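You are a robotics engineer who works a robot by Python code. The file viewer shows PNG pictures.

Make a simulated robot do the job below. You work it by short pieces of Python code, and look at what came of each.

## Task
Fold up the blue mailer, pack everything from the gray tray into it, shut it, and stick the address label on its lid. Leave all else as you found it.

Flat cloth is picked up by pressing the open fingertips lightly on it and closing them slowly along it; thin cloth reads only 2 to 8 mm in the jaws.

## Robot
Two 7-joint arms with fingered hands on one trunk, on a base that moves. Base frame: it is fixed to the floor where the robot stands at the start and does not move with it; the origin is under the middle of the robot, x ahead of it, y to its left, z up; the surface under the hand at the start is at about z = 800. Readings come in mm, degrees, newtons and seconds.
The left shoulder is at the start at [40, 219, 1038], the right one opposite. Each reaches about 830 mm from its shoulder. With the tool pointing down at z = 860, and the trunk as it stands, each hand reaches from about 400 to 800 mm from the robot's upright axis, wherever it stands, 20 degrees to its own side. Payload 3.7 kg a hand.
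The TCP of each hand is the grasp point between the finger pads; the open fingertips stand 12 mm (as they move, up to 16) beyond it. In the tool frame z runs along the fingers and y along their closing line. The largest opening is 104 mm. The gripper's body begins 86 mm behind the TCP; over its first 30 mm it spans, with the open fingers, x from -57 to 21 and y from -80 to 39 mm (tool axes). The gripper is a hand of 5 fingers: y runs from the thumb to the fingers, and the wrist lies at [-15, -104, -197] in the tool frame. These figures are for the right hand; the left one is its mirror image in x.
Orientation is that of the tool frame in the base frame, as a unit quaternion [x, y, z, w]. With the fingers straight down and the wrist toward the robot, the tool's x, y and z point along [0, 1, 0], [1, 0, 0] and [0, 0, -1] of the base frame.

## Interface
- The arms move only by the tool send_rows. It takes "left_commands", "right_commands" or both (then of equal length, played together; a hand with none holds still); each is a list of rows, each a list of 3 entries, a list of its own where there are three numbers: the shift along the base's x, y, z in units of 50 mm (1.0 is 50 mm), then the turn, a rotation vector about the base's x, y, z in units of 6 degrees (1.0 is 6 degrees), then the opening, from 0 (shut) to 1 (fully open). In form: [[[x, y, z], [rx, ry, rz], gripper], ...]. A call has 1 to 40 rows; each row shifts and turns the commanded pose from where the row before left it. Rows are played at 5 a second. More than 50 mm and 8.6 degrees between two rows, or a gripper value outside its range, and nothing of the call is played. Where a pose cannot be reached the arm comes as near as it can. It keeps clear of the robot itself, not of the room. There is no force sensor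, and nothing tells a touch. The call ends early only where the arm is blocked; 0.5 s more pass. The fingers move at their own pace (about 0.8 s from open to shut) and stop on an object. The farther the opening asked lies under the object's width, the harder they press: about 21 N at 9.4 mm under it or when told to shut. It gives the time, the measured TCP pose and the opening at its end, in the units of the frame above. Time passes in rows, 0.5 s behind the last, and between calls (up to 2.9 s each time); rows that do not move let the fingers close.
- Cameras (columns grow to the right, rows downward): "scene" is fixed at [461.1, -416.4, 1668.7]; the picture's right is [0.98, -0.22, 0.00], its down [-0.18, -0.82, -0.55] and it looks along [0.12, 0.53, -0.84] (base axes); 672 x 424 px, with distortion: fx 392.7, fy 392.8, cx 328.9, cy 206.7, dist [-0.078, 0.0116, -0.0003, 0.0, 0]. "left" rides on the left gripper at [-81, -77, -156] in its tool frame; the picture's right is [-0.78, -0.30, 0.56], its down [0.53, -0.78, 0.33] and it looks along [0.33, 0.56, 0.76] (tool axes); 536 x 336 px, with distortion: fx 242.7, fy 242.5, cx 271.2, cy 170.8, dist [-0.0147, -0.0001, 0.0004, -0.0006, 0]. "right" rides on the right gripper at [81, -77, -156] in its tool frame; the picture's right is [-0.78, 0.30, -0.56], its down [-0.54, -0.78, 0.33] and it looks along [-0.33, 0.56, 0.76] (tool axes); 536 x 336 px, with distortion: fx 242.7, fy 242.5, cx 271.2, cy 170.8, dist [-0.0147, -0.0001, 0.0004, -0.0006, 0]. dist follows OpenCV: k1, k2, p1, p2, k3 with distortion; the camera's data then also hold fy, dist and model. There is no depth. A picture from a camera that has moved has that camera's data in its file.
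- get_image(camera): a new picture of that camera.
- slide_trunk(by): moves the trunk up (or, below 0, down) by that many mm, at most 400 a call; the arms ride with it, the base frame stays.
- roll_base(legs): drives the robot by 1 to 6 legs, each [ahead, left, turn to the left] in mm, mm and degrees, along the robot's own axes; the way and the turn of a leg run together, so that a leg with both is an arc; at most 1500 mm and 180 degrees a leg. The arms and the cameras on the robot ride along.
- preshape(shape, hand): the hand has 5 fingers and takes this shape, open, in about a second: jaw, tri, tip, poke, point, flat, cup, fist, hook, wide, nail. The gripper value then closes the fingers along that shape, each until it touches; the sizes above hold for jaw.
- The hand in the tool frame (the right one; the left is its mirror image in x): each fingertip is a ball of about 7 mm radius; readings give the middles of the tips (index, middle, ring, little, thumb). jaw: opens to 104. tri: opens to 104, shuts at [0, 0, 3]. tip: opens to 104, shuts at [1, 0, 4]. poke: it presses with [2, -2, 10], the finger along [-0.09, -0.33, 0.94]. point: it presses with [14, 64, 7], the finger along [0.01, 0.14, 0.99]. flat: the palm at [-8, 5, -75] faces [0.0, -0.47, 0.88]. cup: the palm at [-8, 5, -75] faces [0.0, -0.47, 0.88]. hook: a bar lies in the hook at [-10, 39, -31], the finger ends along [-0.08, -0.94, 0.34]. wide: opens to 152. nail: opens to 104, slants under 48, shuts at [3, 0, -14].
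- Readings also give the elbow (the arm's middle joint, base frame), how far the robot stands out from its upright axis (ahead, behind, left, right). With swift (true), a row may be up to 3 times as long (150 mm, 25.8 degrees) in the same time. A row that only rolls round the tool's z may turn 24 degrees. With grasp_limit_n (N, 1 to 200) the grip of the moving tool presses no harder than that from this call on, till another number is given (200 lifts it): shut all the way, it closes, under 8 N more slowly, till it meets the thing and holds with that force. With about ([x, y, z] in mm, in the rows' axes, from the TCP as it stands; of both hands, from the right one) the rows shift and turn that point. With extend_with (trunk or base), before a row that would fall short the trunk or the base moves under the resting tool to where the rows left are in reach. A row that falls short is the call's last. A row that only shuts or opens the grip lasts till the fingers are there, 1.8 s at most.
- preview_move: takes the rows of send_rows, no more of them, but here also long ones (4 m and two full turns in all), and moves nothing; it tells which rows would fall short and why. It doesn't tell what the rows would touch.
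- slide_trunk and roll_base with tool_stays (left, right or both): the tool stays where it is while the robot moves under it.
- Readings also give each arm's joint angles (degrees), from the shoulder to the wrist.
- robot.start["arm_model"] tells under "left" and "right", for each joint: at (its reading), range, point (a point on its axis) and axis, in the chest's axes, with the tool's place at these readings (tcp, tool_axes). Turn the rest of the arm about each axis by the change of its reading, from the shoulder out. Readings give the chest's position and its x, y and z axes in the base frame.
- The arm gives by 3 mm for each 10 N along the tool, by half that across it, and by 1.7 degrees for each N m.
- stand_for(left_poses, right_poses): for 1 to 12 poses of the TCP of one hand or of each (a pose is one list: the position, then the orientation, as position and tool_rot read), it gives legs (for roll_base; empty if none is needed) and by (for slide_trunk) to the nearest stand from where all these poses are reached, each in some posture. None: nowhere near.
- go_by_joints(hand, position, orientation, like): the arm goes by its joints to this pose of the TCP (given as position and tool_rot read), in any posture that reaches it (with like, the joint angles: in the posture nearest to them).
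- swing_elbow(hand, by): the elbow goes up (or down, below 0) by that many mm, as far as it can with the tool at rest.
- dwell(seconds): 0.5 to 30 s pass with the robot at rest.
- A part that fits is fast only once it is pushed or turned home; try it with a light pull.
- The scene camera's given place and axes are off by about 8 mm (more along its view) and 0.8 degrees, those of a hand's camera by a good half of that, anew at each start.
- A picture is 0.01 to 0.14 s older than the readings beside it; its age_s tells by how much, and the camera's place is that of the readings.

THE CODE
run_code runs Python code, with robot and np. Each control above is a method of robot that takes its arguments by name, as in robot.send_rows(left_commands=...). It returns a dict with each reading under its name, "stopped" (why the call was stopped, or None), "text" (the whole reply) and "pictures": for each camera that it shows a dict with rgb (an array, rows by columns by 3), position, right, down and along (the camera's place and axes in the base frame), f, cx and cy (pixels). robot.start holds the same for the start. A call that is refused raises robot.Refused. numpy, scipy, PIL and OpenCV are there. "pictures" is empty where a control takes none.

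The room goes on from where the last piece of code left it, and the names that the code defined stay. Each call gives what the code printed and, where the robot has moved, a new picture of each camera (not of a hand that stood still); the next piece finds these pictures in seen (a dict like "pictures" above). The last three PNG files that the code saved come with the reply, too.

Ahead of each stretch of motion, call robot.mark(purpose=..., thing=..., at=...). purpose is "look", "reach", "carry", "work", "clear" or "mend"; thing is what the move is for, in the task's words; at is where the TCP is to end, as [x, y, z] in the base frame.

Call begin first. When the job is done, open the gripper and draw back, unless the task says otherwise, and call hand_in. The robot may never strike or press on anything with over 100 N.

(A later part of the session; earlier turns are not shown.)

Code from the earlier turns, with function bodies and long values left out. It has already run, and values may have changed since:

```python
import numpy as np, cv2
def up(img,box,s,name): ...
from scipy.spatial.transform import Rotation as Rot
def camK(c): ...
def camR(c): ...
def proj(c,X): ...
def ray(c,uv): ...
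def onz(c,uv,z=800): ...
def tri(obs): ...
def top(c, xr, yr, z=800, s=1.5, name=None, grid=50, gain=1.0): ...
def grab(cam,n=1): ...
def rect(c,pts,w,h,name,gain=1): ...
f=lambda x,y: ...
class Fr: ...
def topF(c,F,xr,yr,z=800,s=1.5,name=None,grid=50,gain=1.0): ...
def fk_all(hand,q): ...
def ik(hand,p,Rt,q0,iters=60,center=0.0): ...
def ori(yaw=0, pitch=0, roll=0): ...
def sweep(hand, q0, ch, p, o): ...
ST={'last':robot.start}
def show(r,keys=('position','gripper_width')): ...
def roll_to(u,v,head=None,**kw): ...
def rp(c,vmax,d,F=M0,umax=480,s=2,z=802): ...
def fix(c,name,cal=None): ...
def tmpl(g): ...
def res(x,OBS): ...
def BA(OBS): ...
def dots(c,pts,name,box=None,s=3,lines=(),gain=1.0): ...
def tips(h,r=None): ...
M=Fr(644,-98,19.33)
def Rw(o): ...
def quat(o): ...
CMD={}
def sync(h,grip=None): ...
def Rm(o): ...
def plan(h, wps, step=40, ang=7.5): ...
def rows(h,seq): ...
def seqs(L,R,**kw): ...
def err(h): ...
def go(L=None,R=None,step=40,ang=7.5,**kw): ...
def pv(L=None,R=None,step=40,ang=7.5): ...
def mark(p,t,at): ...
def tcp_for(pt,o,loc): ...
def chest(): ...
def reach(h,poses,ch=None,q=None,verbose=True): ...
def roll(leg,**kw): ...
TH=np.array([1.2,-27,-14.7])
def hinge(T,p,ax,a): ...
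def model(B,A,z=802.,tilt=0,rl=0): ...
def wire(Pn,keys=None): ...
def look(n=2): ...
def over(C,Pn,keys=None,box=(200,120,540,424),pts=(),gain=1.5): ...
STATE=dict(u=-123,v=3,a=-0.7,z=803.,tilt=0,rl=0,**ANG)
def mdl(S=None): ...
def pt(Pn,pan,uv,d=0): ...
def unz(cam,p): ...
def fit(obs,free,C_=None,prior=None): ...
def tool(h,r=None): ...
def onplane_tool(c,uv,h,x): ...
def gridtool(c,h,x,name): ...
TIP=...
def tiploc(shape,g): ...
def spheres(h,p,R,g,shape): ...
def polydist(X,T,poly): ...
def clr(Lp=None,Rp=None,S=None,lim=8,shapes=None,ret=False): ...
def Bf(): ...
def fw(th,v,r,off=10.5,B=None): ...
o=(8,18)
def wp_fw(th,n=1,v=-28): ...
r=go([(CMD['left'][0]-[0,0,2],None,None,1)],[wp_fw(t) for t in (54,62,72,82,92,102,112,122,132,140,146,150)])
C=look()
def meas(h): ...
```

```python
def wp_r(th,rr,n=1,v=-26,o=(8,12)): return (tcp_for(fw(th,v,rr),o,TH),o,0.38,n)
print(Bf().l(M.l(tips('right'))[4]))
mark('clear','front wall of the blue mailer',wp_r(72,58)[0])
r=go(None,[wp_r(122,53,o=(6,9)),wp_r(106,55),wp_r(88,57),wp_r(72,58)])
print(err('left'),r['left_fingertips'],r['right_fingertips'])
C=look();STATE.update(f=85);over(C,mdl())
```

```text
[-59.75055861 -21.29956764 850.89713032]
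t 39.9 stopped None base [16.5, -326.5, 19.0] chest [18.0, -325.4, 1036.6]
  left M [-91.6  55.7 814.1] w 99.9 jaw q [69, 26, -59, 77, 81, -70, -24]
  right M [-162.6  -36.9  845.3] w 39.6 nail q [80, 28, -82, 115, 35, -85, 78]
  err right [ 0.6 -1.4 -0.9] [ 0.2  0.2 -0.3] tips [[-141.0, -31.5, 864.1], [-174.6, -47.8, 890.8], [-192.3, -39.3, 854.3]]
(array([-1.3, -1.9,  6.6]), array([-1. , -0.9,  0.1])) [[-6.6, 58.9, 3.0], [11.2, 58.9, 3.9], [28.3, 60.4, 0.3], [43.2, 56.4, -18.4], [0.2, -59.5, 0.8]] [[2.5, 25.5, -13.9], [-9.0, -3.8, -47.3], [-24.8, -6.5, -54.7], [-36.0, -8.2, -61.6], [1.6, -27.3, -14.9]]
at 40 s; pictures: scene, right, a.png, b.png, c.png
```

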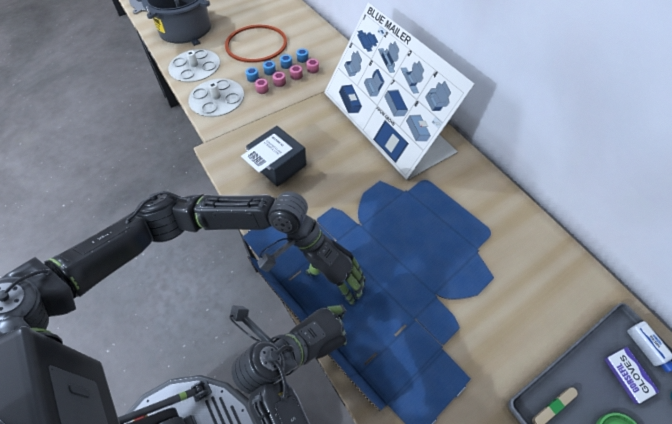

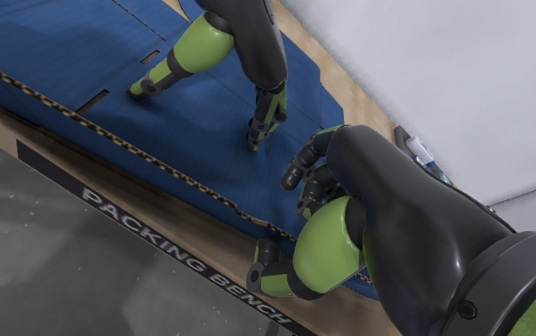

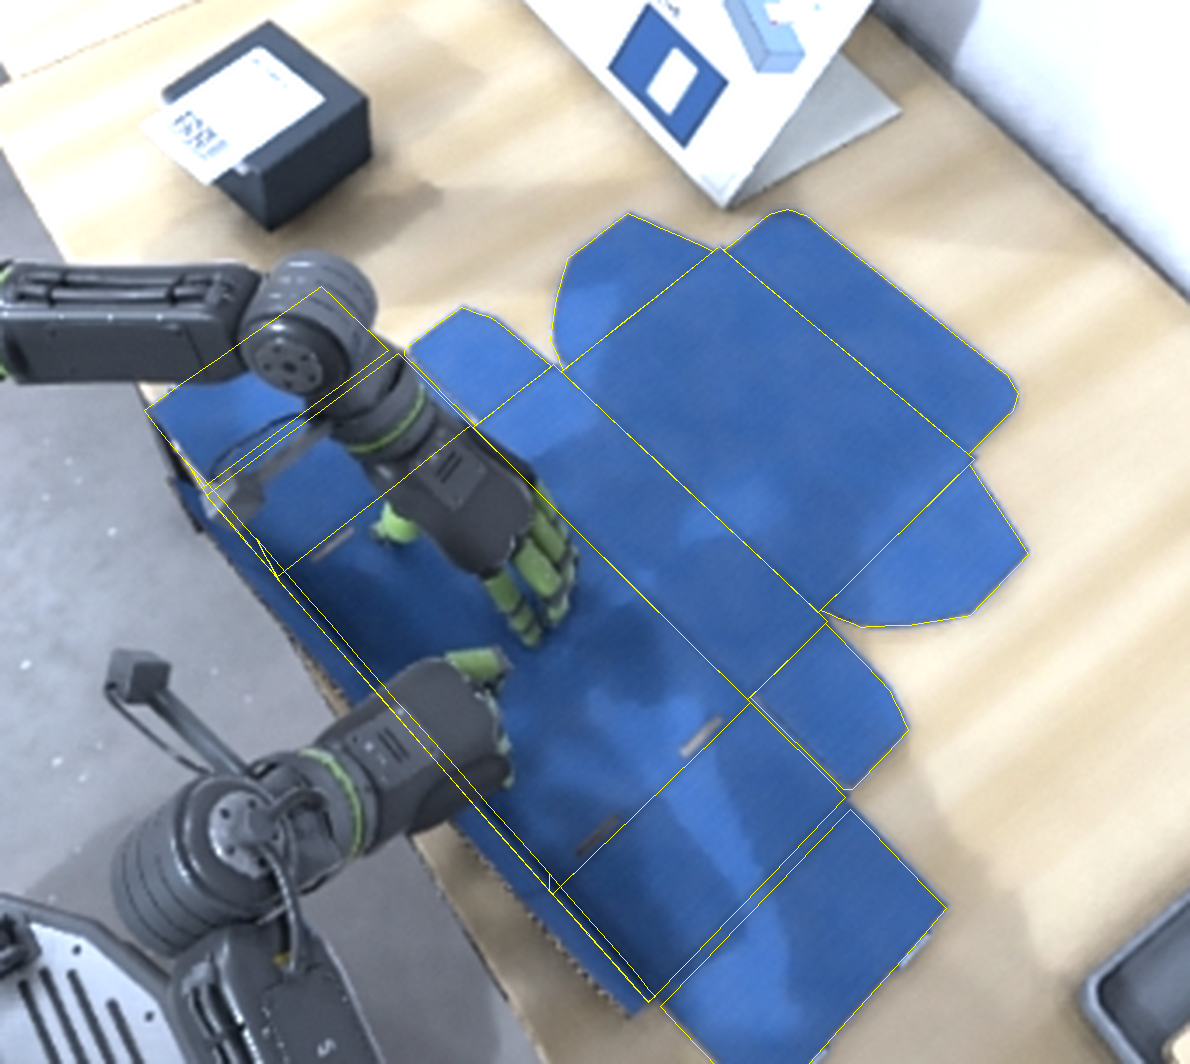

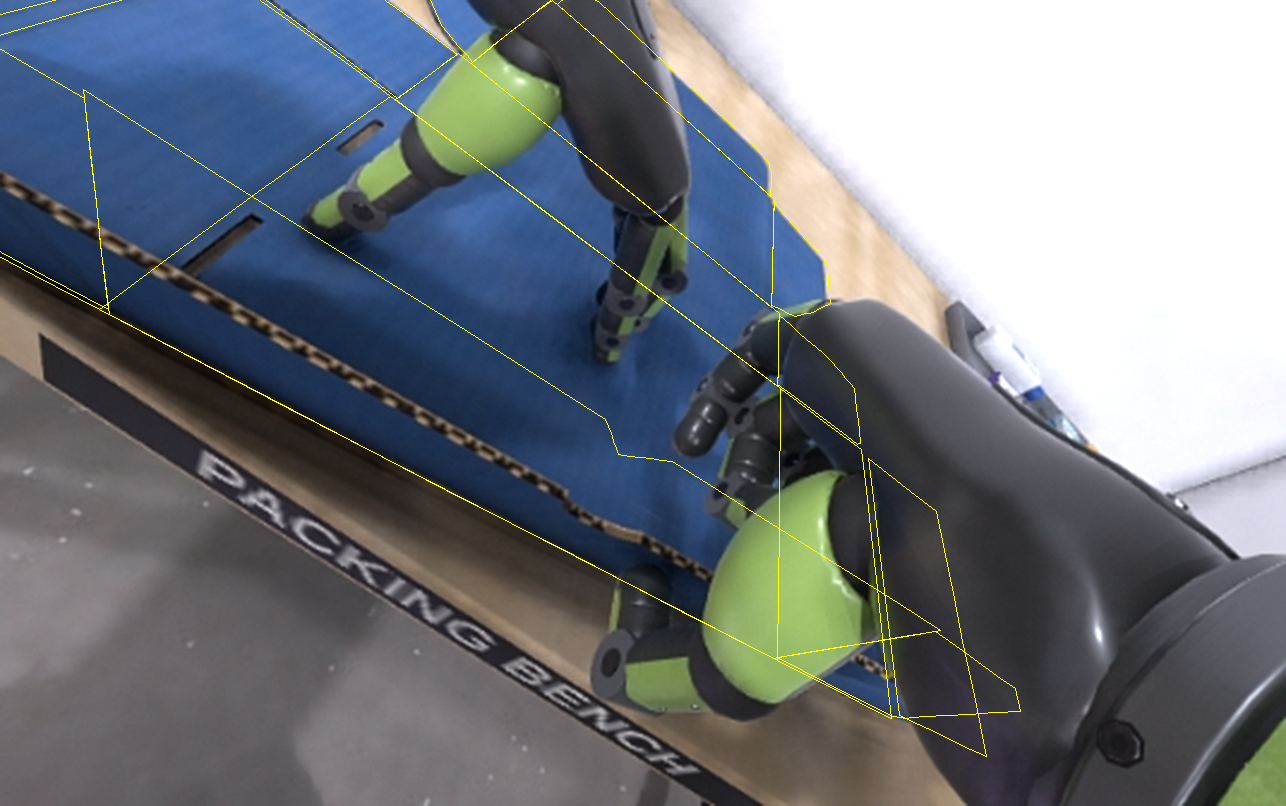

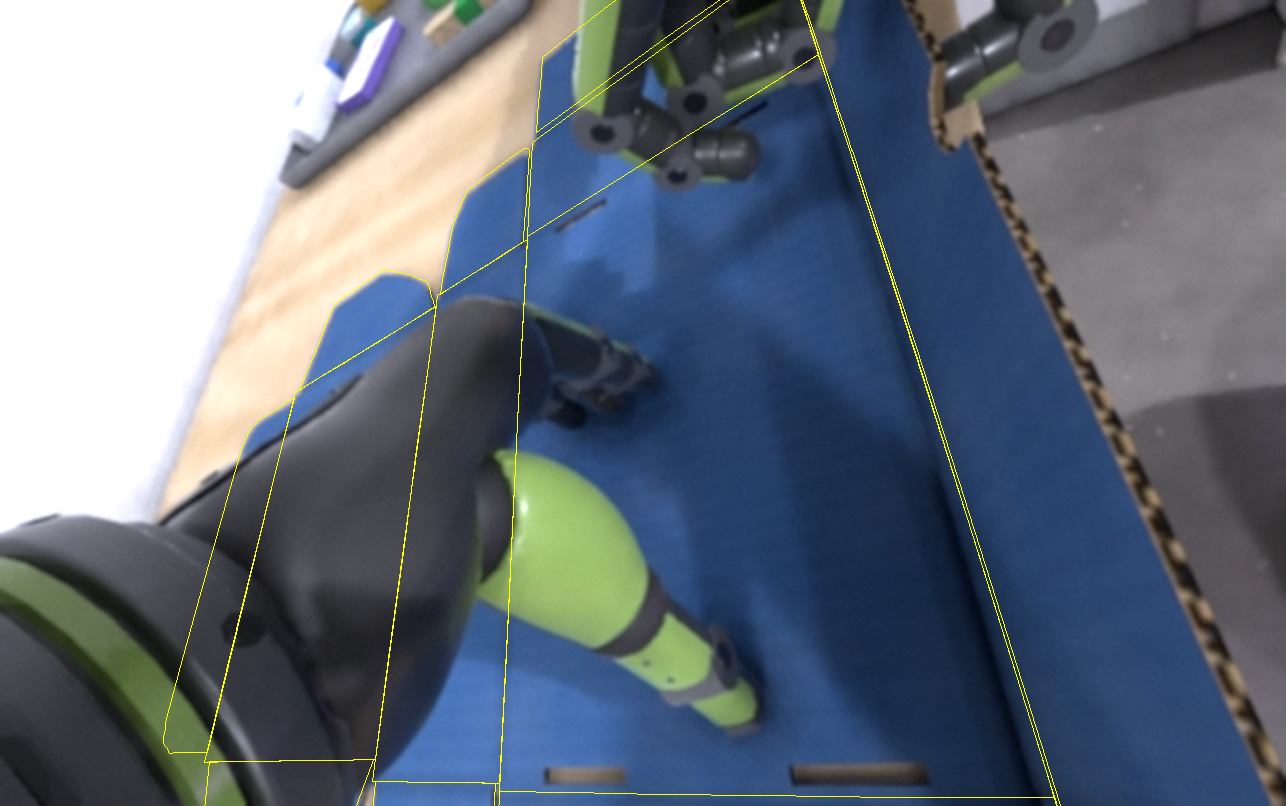

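```python
mark('clear','front wall of the blue mailer',wp_r(40,66,o=(8,22))[0])
r=go(None,[wp_r(56,62,o=(8,17)),wp_r(40,66,o=(8,22))])
print(err('left'),r['right_fingertips'])
C=look();STATE.update(f=55);over(C,mdl())
```

```text
t 40.7 stopped None base [16.5, -326.5, 19.0] chest [17.8, -325.4, 1036.6]
  left M [-91.8  55.9 814. ] w 99.8 jaw q [69, 26, -59, 77, 81, -70, -24]
  right M [-190.9  -40.4  834.9] w 39.6 nail q [76, 30, -87, 126, 18, -90, 85]
  err right [ 0.2 -0.3  1. ] [-0.1  0.  -0.4] tips [[-173.0, -35.4, 857.3], [-210.8, -52.1, 877.4], [-221.8, -42.9, 838.5]]
(array([-1.4, -1.7,  6.5]), array([-1. , -0.9,  0.1])) [[2.5, 25.5, -13.9], [-9.0, -3.8, -47.3], [-24.8, -6.5, -54.7], [-36.0, -8.2, -61.6], [1.6, -27.3, -14.9]]
at 41 s; pictures: scene, right, a.png, b.png, c.png
```

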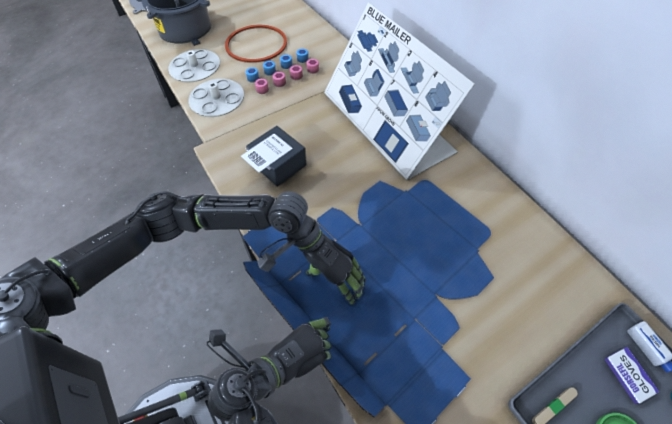

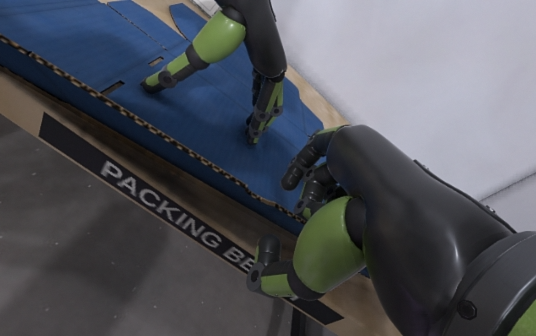

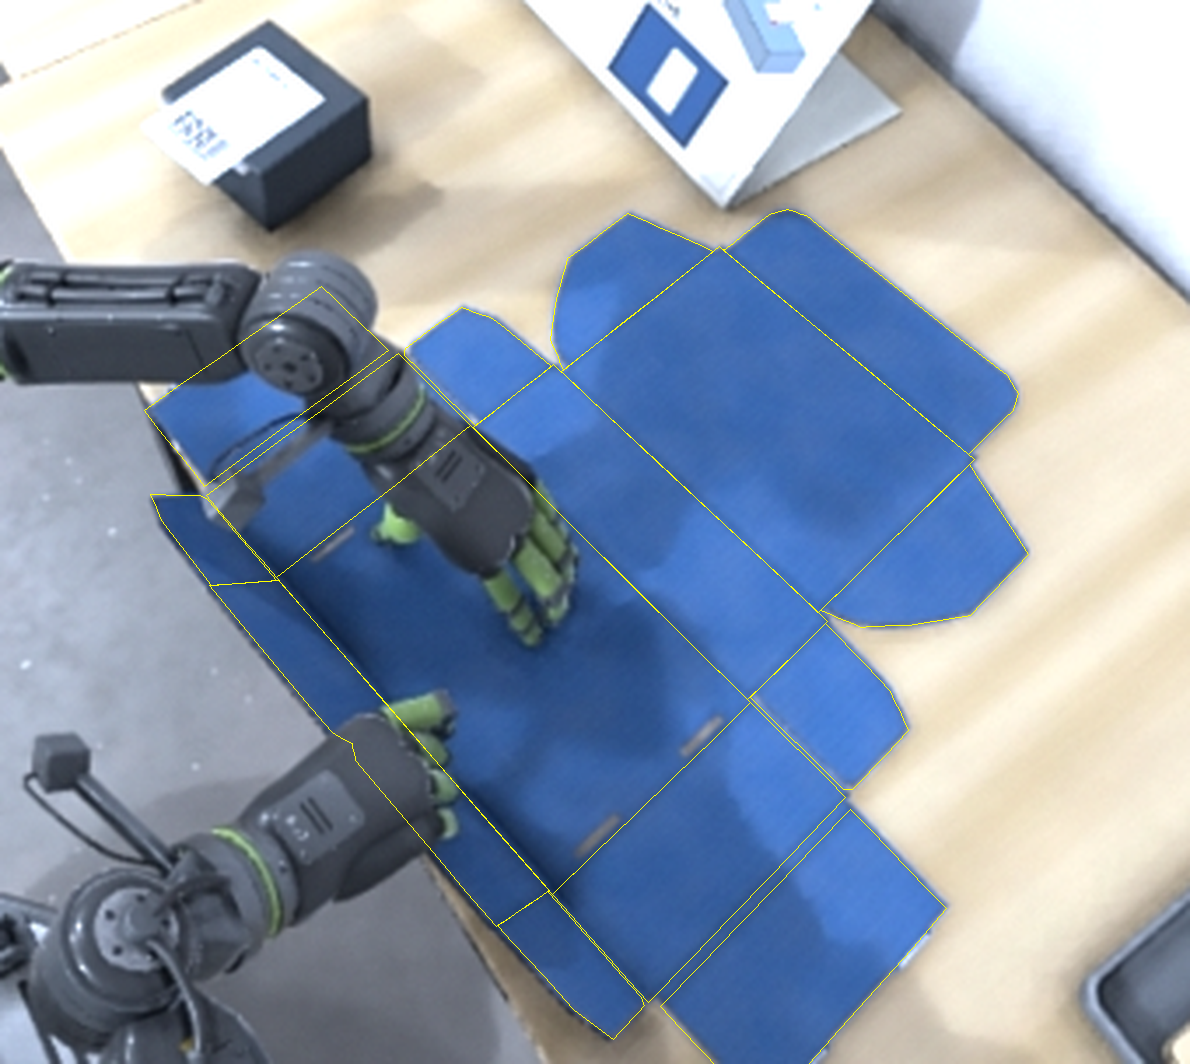

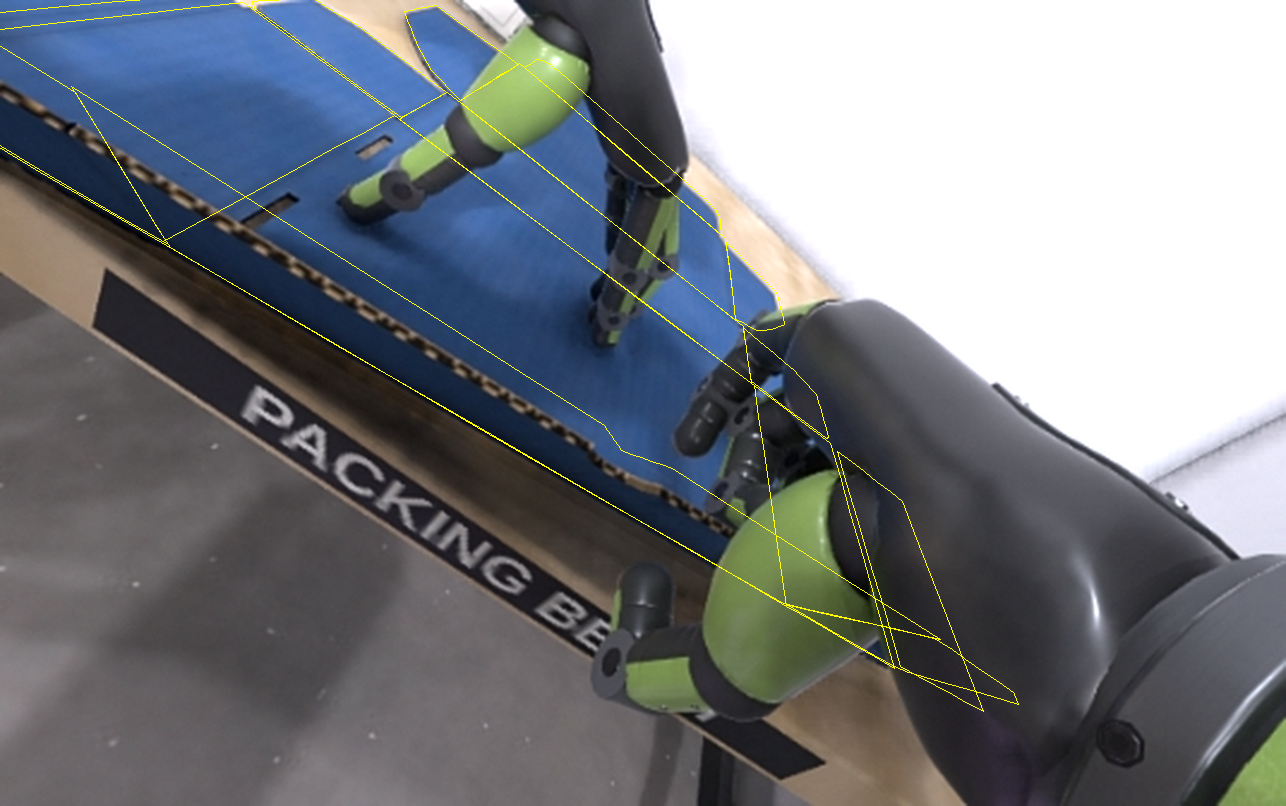

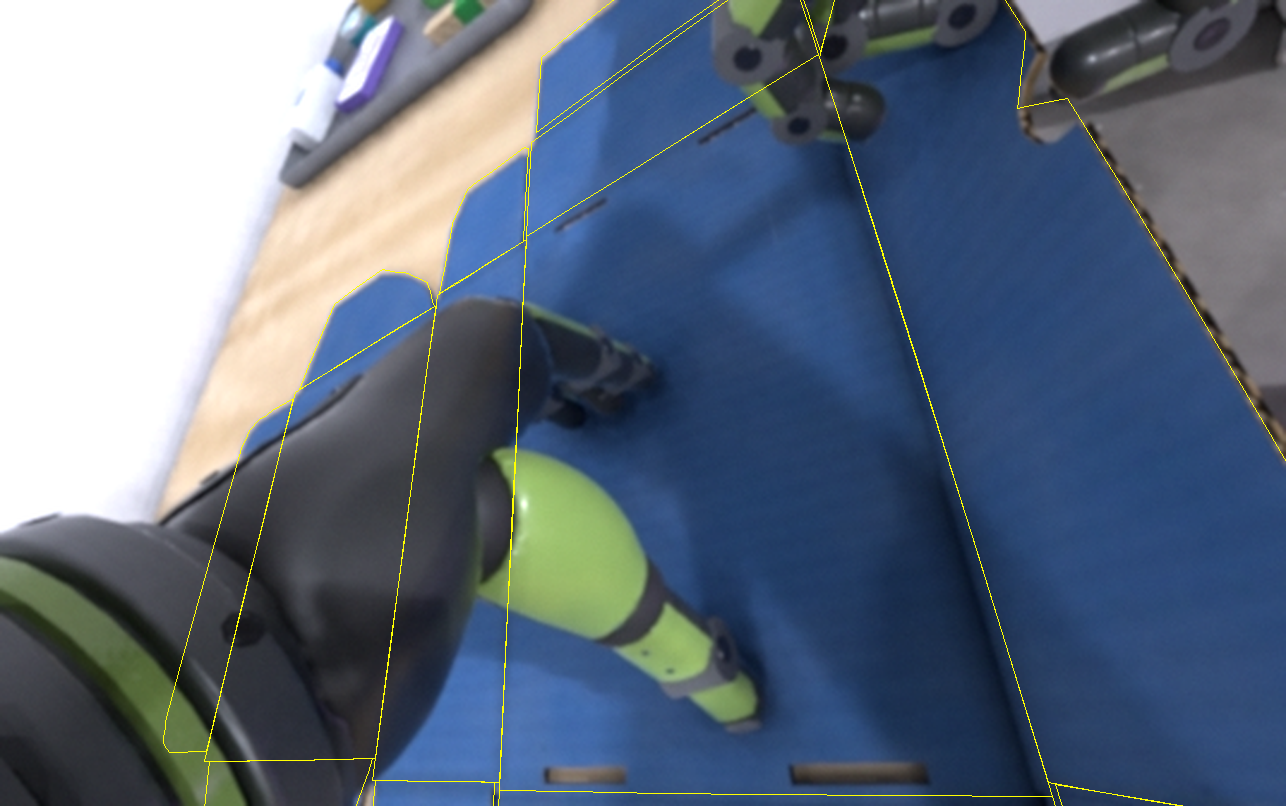

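```python
STATE['f']=52
def bo(o): return (o[0]+STATE['a'],*o[1:])
lh=Bf().w([42,90,0])
mark('reach','base of the blue mailer, to hold it',lh+[0,0,800])
r=go([(CMD['left'][0]+[3,2,14],None,None,1),(lh+[0,0,826],bo((-85,0)),None,2)],None)
r=robot.preshape(shape='wide',hand='left');show(r);print(r['left_fingertips'],M.l(tips('left')).round(1))
C=look(1);gridtool(C['right'],'left',-6,'a.png')
```

```text
t 41.7 stopped None base [16.4, -326.5, 19.0] chest [19.0, -325.1, 1035.8]
  left M [-59.1  97.6 824.8] w 99.5 jaw q [74, 23, -56, 58, 90, -79, -48]
  right M [-191.   -39.5  834. ] w 39.6 nail q [76, 30, -87, 126, 18, -90, 85]
  err left [-1.1 -3.8 -1.2] [-0.4  0.4  0. ] tips [[-50.9, 38.9, 822.2], [-33.7, 43.3, 821.2], [-73.6, 154.7, 823.4]]
t 42.6 stopped None base [16.5, -326.5, 19.0] chest [18.9, -325.2, 1035.8]
  left M [-59.3  97.8 825.1] w 151.6 wide q [74, 23, -56, 58, 89, -78, -48]
  right M [-191.2  -39.6  834. ] w 39.6 nail q [76, 30, -87, 126, 18, -90, 85]
[[-6.1, 82.6, -14.3], [10.7, 81.3, -13.3], [27.5, 79.0, -13.3], [45.3, 73.7, -34.1], [-1.7, -83.0, -14.1]] [[-44.5  16.4 839.8]
 [-28.5  21.9 838.8]
 [-12.8  28.3 838.7]
 [  3.1  38.  859.4]
 [-81.6 177.8 838.8]]
at 43 s; pictures: scene, left, a.png
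```

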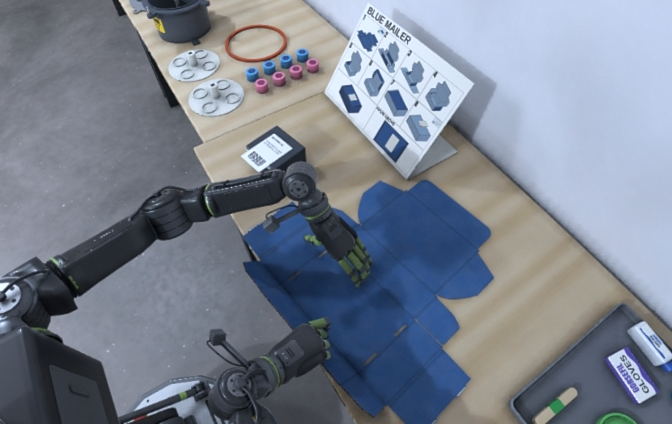

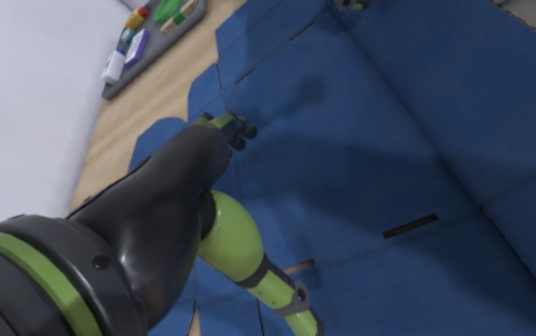

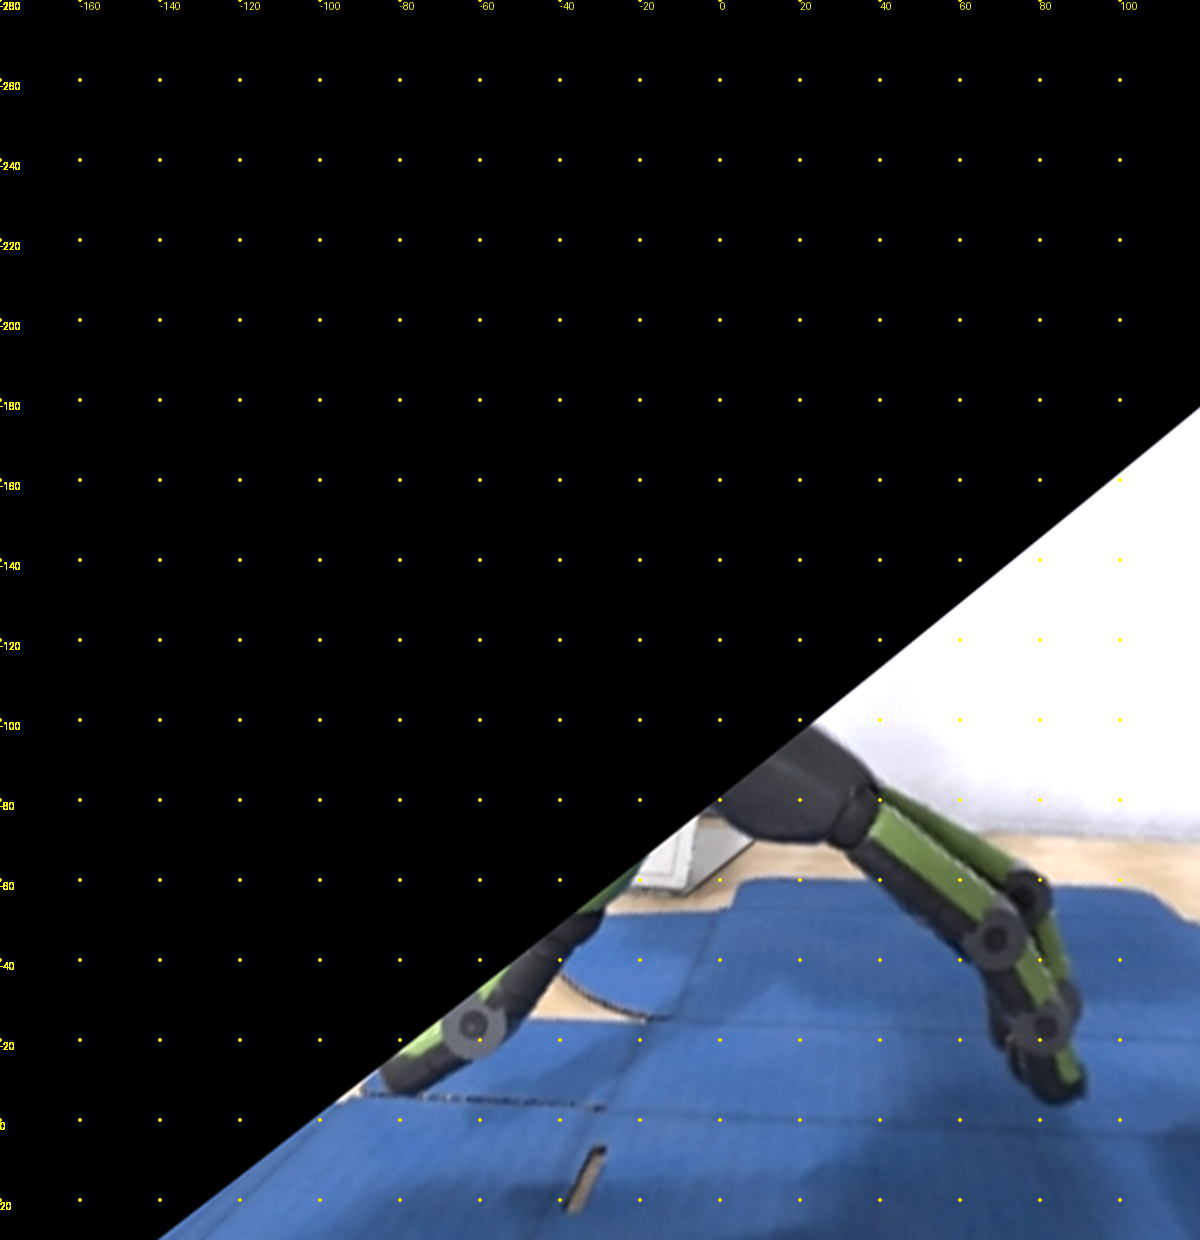

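```python
TIP['wide']={1:[[6,82.6,-14],[-10.7,81.3,-13.3],[-27.5,79,-13.3],[-45,73.7,-34],[1,-83,-14]],0.68:TIP['jaw'][1],0:TIP['jaw'][0]}
def truecmd(h):
    q=robot.preview_move(**{h+'_commands':[[[0,0,0],[0,0,0],float(CMD[h][2])]]})
    t=np.array([v for k,v in q.items() if 'fingertips' in k][0]); loc=np.array(ST['last'][h+'_fingertips'])
    p=(M.l(t)-loc@CMD[h][1].T).mean(0); return p
print(truecmd('left')-CMD['left'][0],truecmd('right')-CMD['right'][0])
def wp_fw(th,n=1,v=-28,r0=69):
    rr=r0-7.5*np.radians(th-52); o=(STATE['a']-3,np.interp(th,[50,130,176],[20,10,2])); return (tcp_for(fw(th,v,rr),o,TH),o,0.38,n)
for th in (90,130,176): clr((lh+[0,0,797],CMD['left'][1],1),wp_fw(th)[:3],dict(STATE,f=th))
mark('reach','base of the blue mailer, to hold it',lh+[0,0,789])
r=go([(lh+[0,0,800],None,None,1),(lh+[0,0,789],None,None,3)],[wp_fw(49,2)])
print(r['left_fingertips'])
```

```text
[-0.77656837 -0.54393882 -0.22      ] [-0.02950066 -0.06770318 -0.4224229 ]
LR 85 indexP/index | l:table 3 middle | l:base index0,middle-0,ring-0 | l:b ring4 | l:sL thumb0 | r:f thumb0
LR 47 middleP/indexP | l:table 3 middle | l:base index0,middle-0,ring-0 | l:b ring4 | l:sL thumb0 | r:f thumb0
LR 25 middle/indexP | l:table 3 middle | l:base index0,middle-0,ring-0 | l:b ring4 | l:sL thumb0 | r:base index8,thumbP8,thumb7 | r:f thumbP3,thumb0
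t 44.5 stopped None base [16.5, -326.5, 19.0] chest [17.2, -324.5, 1035.8]
  left M [-59.1 100.  795.1] w 152.1 wide q [70, 23, -56, 57, 89, -76, -50]
  right M [-188.   -41.9  843.1] w 39.6 nail q [77, 30, -85, 125, 22, -91, 85]
  err left [-1.  -1.4  6.1] [-0.8 -0.3  0.1] tips [[-44.4, 18.7, 810.6], [-27.2, 21.7, 811.0], [-80.7, 182.3, 808.7]]
  err right [-0.9  0.4 -0.8] [ 0.1 -0.2 -0.1] tips [[-169.2, -37.4, 865.0], [-206.8, -53.1, 886.2], [-218.7, -43.7, 847.6]]
[[-6.1, 82.6, -14.3], [11.3, 84.0, -14.6], [28.1, 83.9, -17.3], [45.4, 77.9, -37.3], [-0.3, -84.9, -14.9]]
at 45 s; pictures: scene, right, left
```

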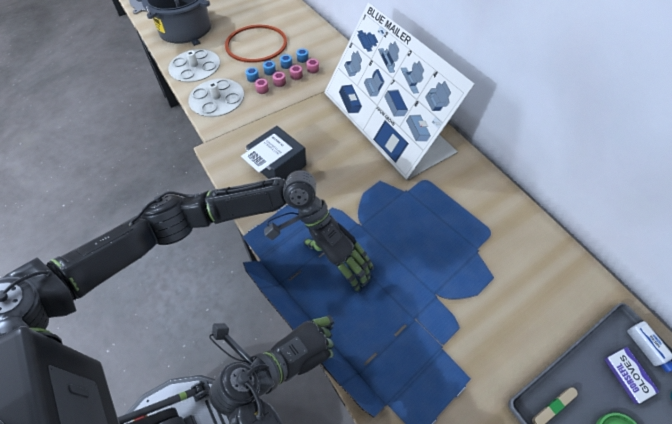

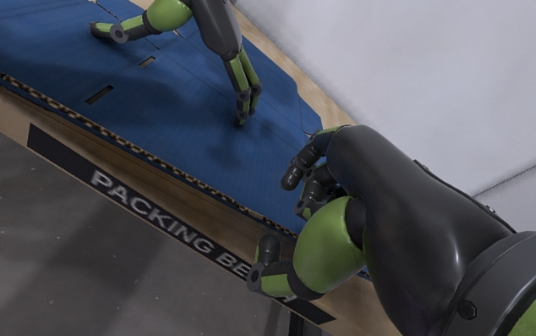

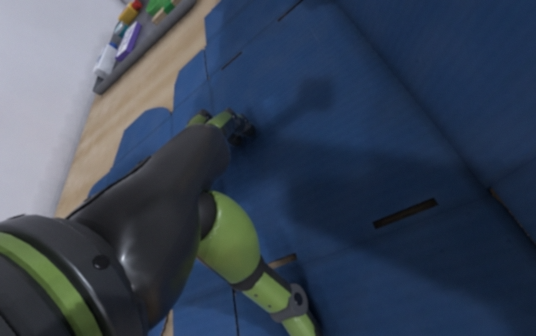

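```python
mark('work','front wall of the blue mailer',wp_fw(178)[0])
r=go(None,[wp_fw(t) for t in (58,70,82,94,106,118,130,142,154,165,174,180)])
print(err('left'),r['left_fingertips'],r['right_fingertips'])
C=look();STATE.update(f=172);over(C,mdl())
```

```text
t 47.4 stopped None base [16.3, -326.6, 19.0] chest [11.7, -328.2, 1038.0]
  left M [-63.8  99.7 795.6] w 152.1 wide q [70, 22, -56, 56, 89, -76, -51]
  right M [-89.1 -23.3 824.9] w 38.2 nail q [80, 19, -80, 87, 47, -76, 62]
  err right [-3.5  2.1 25.1] [ 0.3 -0.2  0.4] tips [[-64.7, -18.0, 839.8], [-93.7, -33.2, 872.0], [-115.4, -27.1, 841.0]]
(array([-5.7, -1.6,  6.6]), array([-0.6, -0.4,  0.1])) [[-6.1, 82.6, -14.3], [11.3, 82.8, -14.0], [28.1, 83.9, -17.3], [45.4, 77.9, -37.3], [-0.2, -83.2, -15.0]] [[2.5, 25.5, -13.9], [-9.0, -3.8, -47.3], [-24.8, -6.5, -54.7], [-36.0, -8.2, -61.6], [-0.6, -25.9, -17.1]]
at 47 s; pictures: scene, right, left, a.png, b.png, c.png
```

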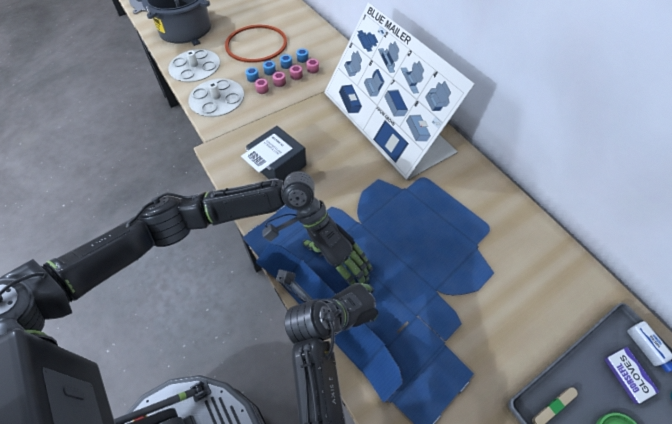

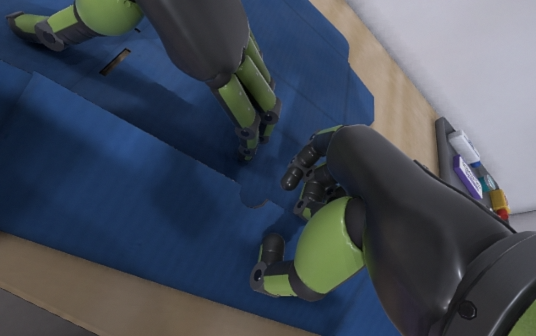

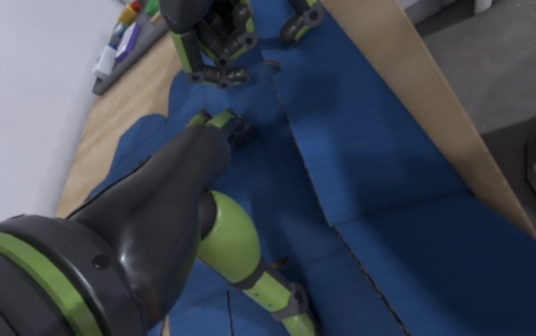

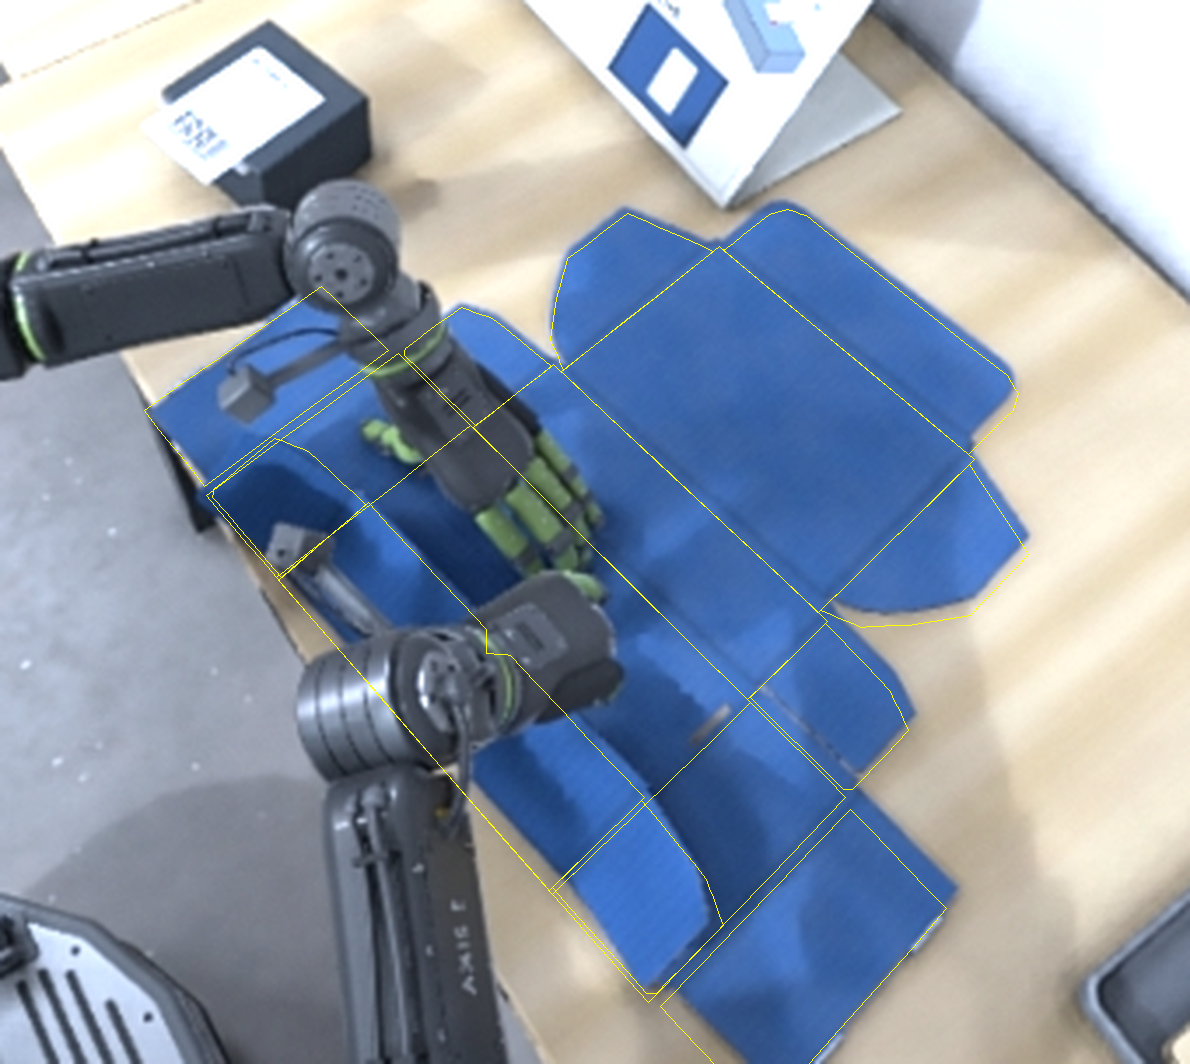

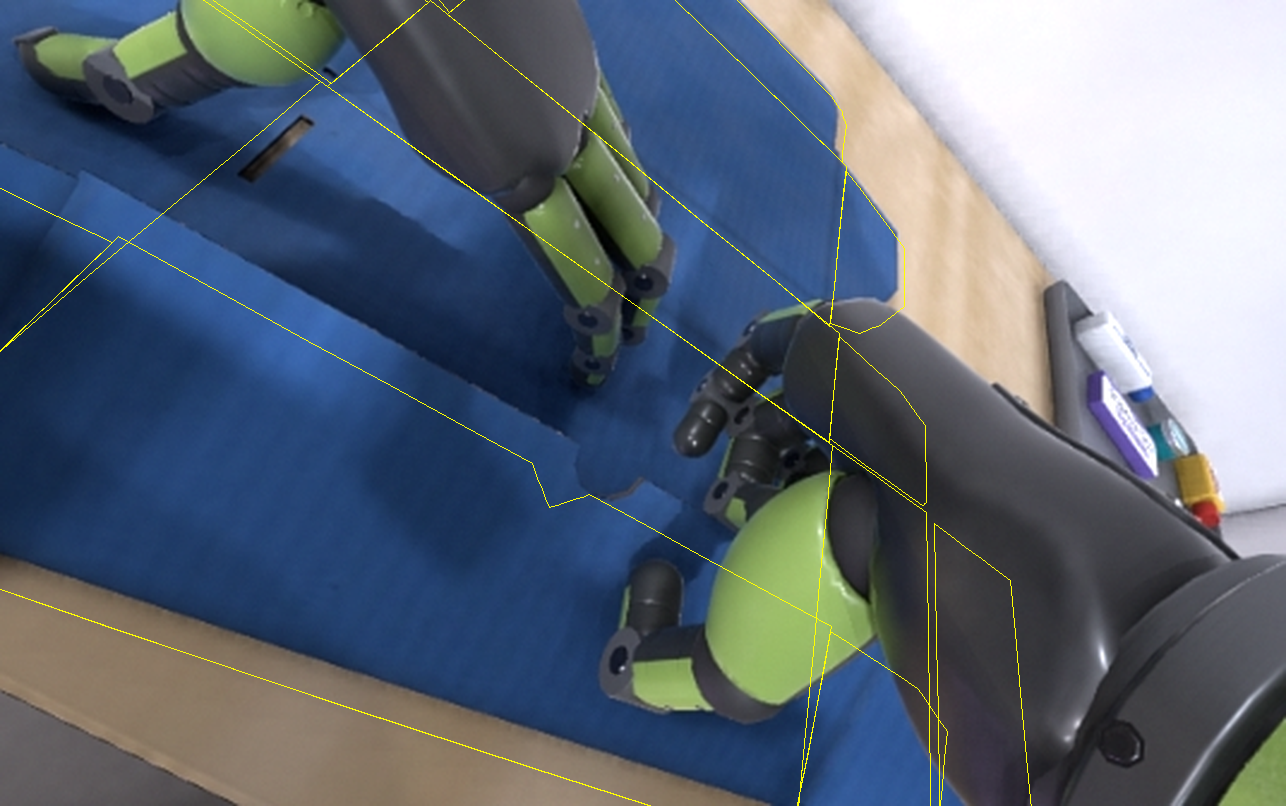

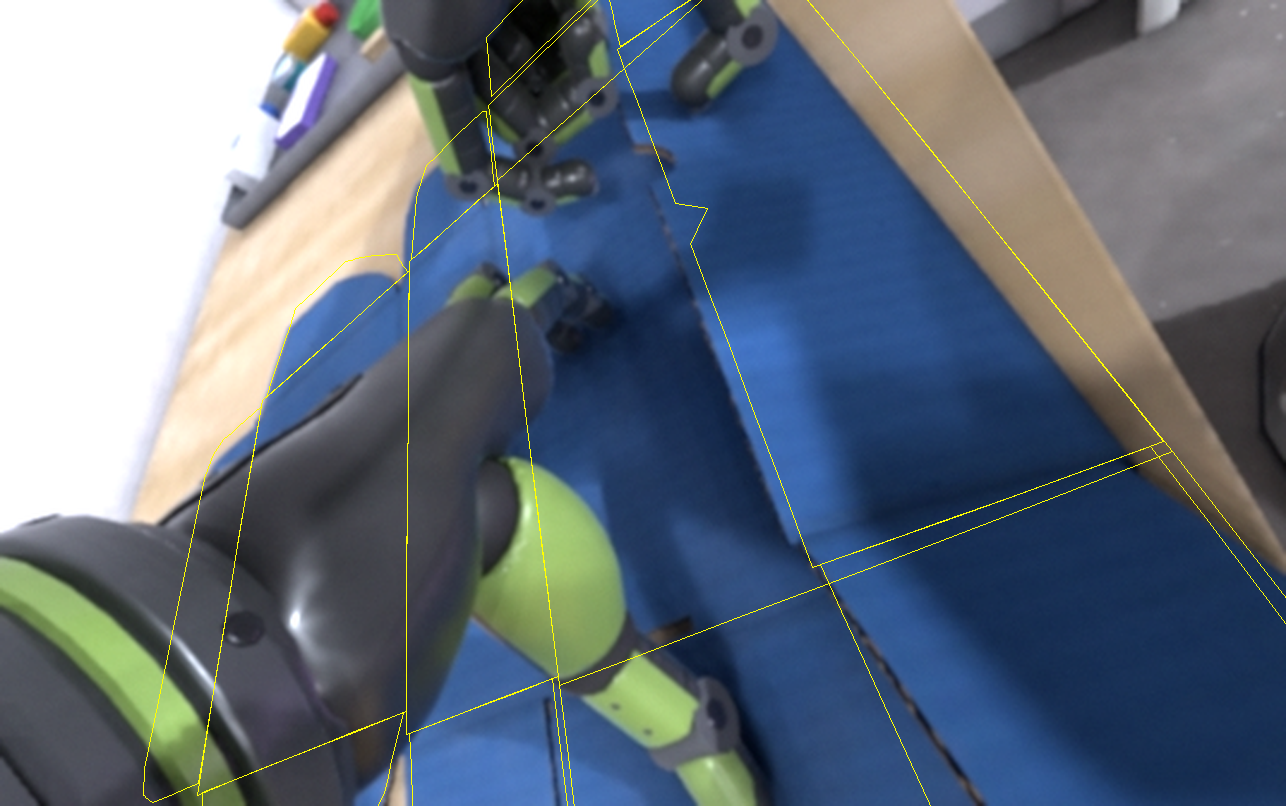

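```python
Cpress=C
p0=CMD['right'][0].copy()
STATE.update(u=-79,a=10.3)
mark('clear','front wall of the blue mailer',wp_fw(55)[0])
r=go(None,[(p0+[-4,0,27],None,None,2),wp_fw(130,r0=62),wp_fw(108,r0=62),wp_fw(86,r0=62),wp_fw(66,r0=62),wp_fw(52,r0=62)])
print(err('left'),r['left_fingertips'],r['right_fingertips'])
C=look();STATE.update(f=66);over(C,mdl())
```

```text
t 49.3 stopped None base [16.4, -326.6, 19.0] chest [16.9, -326.4, 1036.2]
  left M [-60.6 100.7 795. ] w 151.8 wide q [71, 23, -57, 57, 90, -75, -51]
  right M [-175.3  -43.5  847.4] w 40.2 nail q [77, 30, -85, 122, 23, -87, 82]
  err right [-1.8 -0.8  6.7] [-0.1 -0.4 -0.3] tips [[-156.6, -38.7, 869.2], [-195.6, -55.1, 892.7], [-206.5, -46.5, 851.5]]
(array([-2.5, -0.7,  6. ]), array([-1.1, -0.4, -0.1])) [[-6.1, 82.6, -14.3], [10.4, 84.1, -13.0], [28.1, 83.9, -17.3], [45.4, 77.9, -37.3], [0.6, -83.9, -14.8]] [[2.5, 25.5, -13.9], [-9.1, -4.7, -50.0], [-24.8, -6.5, -54.7], [-36.0, -8.2, -61.6], [0.9, -28.0, -14.6]]
at 49 s; pictures: scene, right, a.png, b.png, c.png
```

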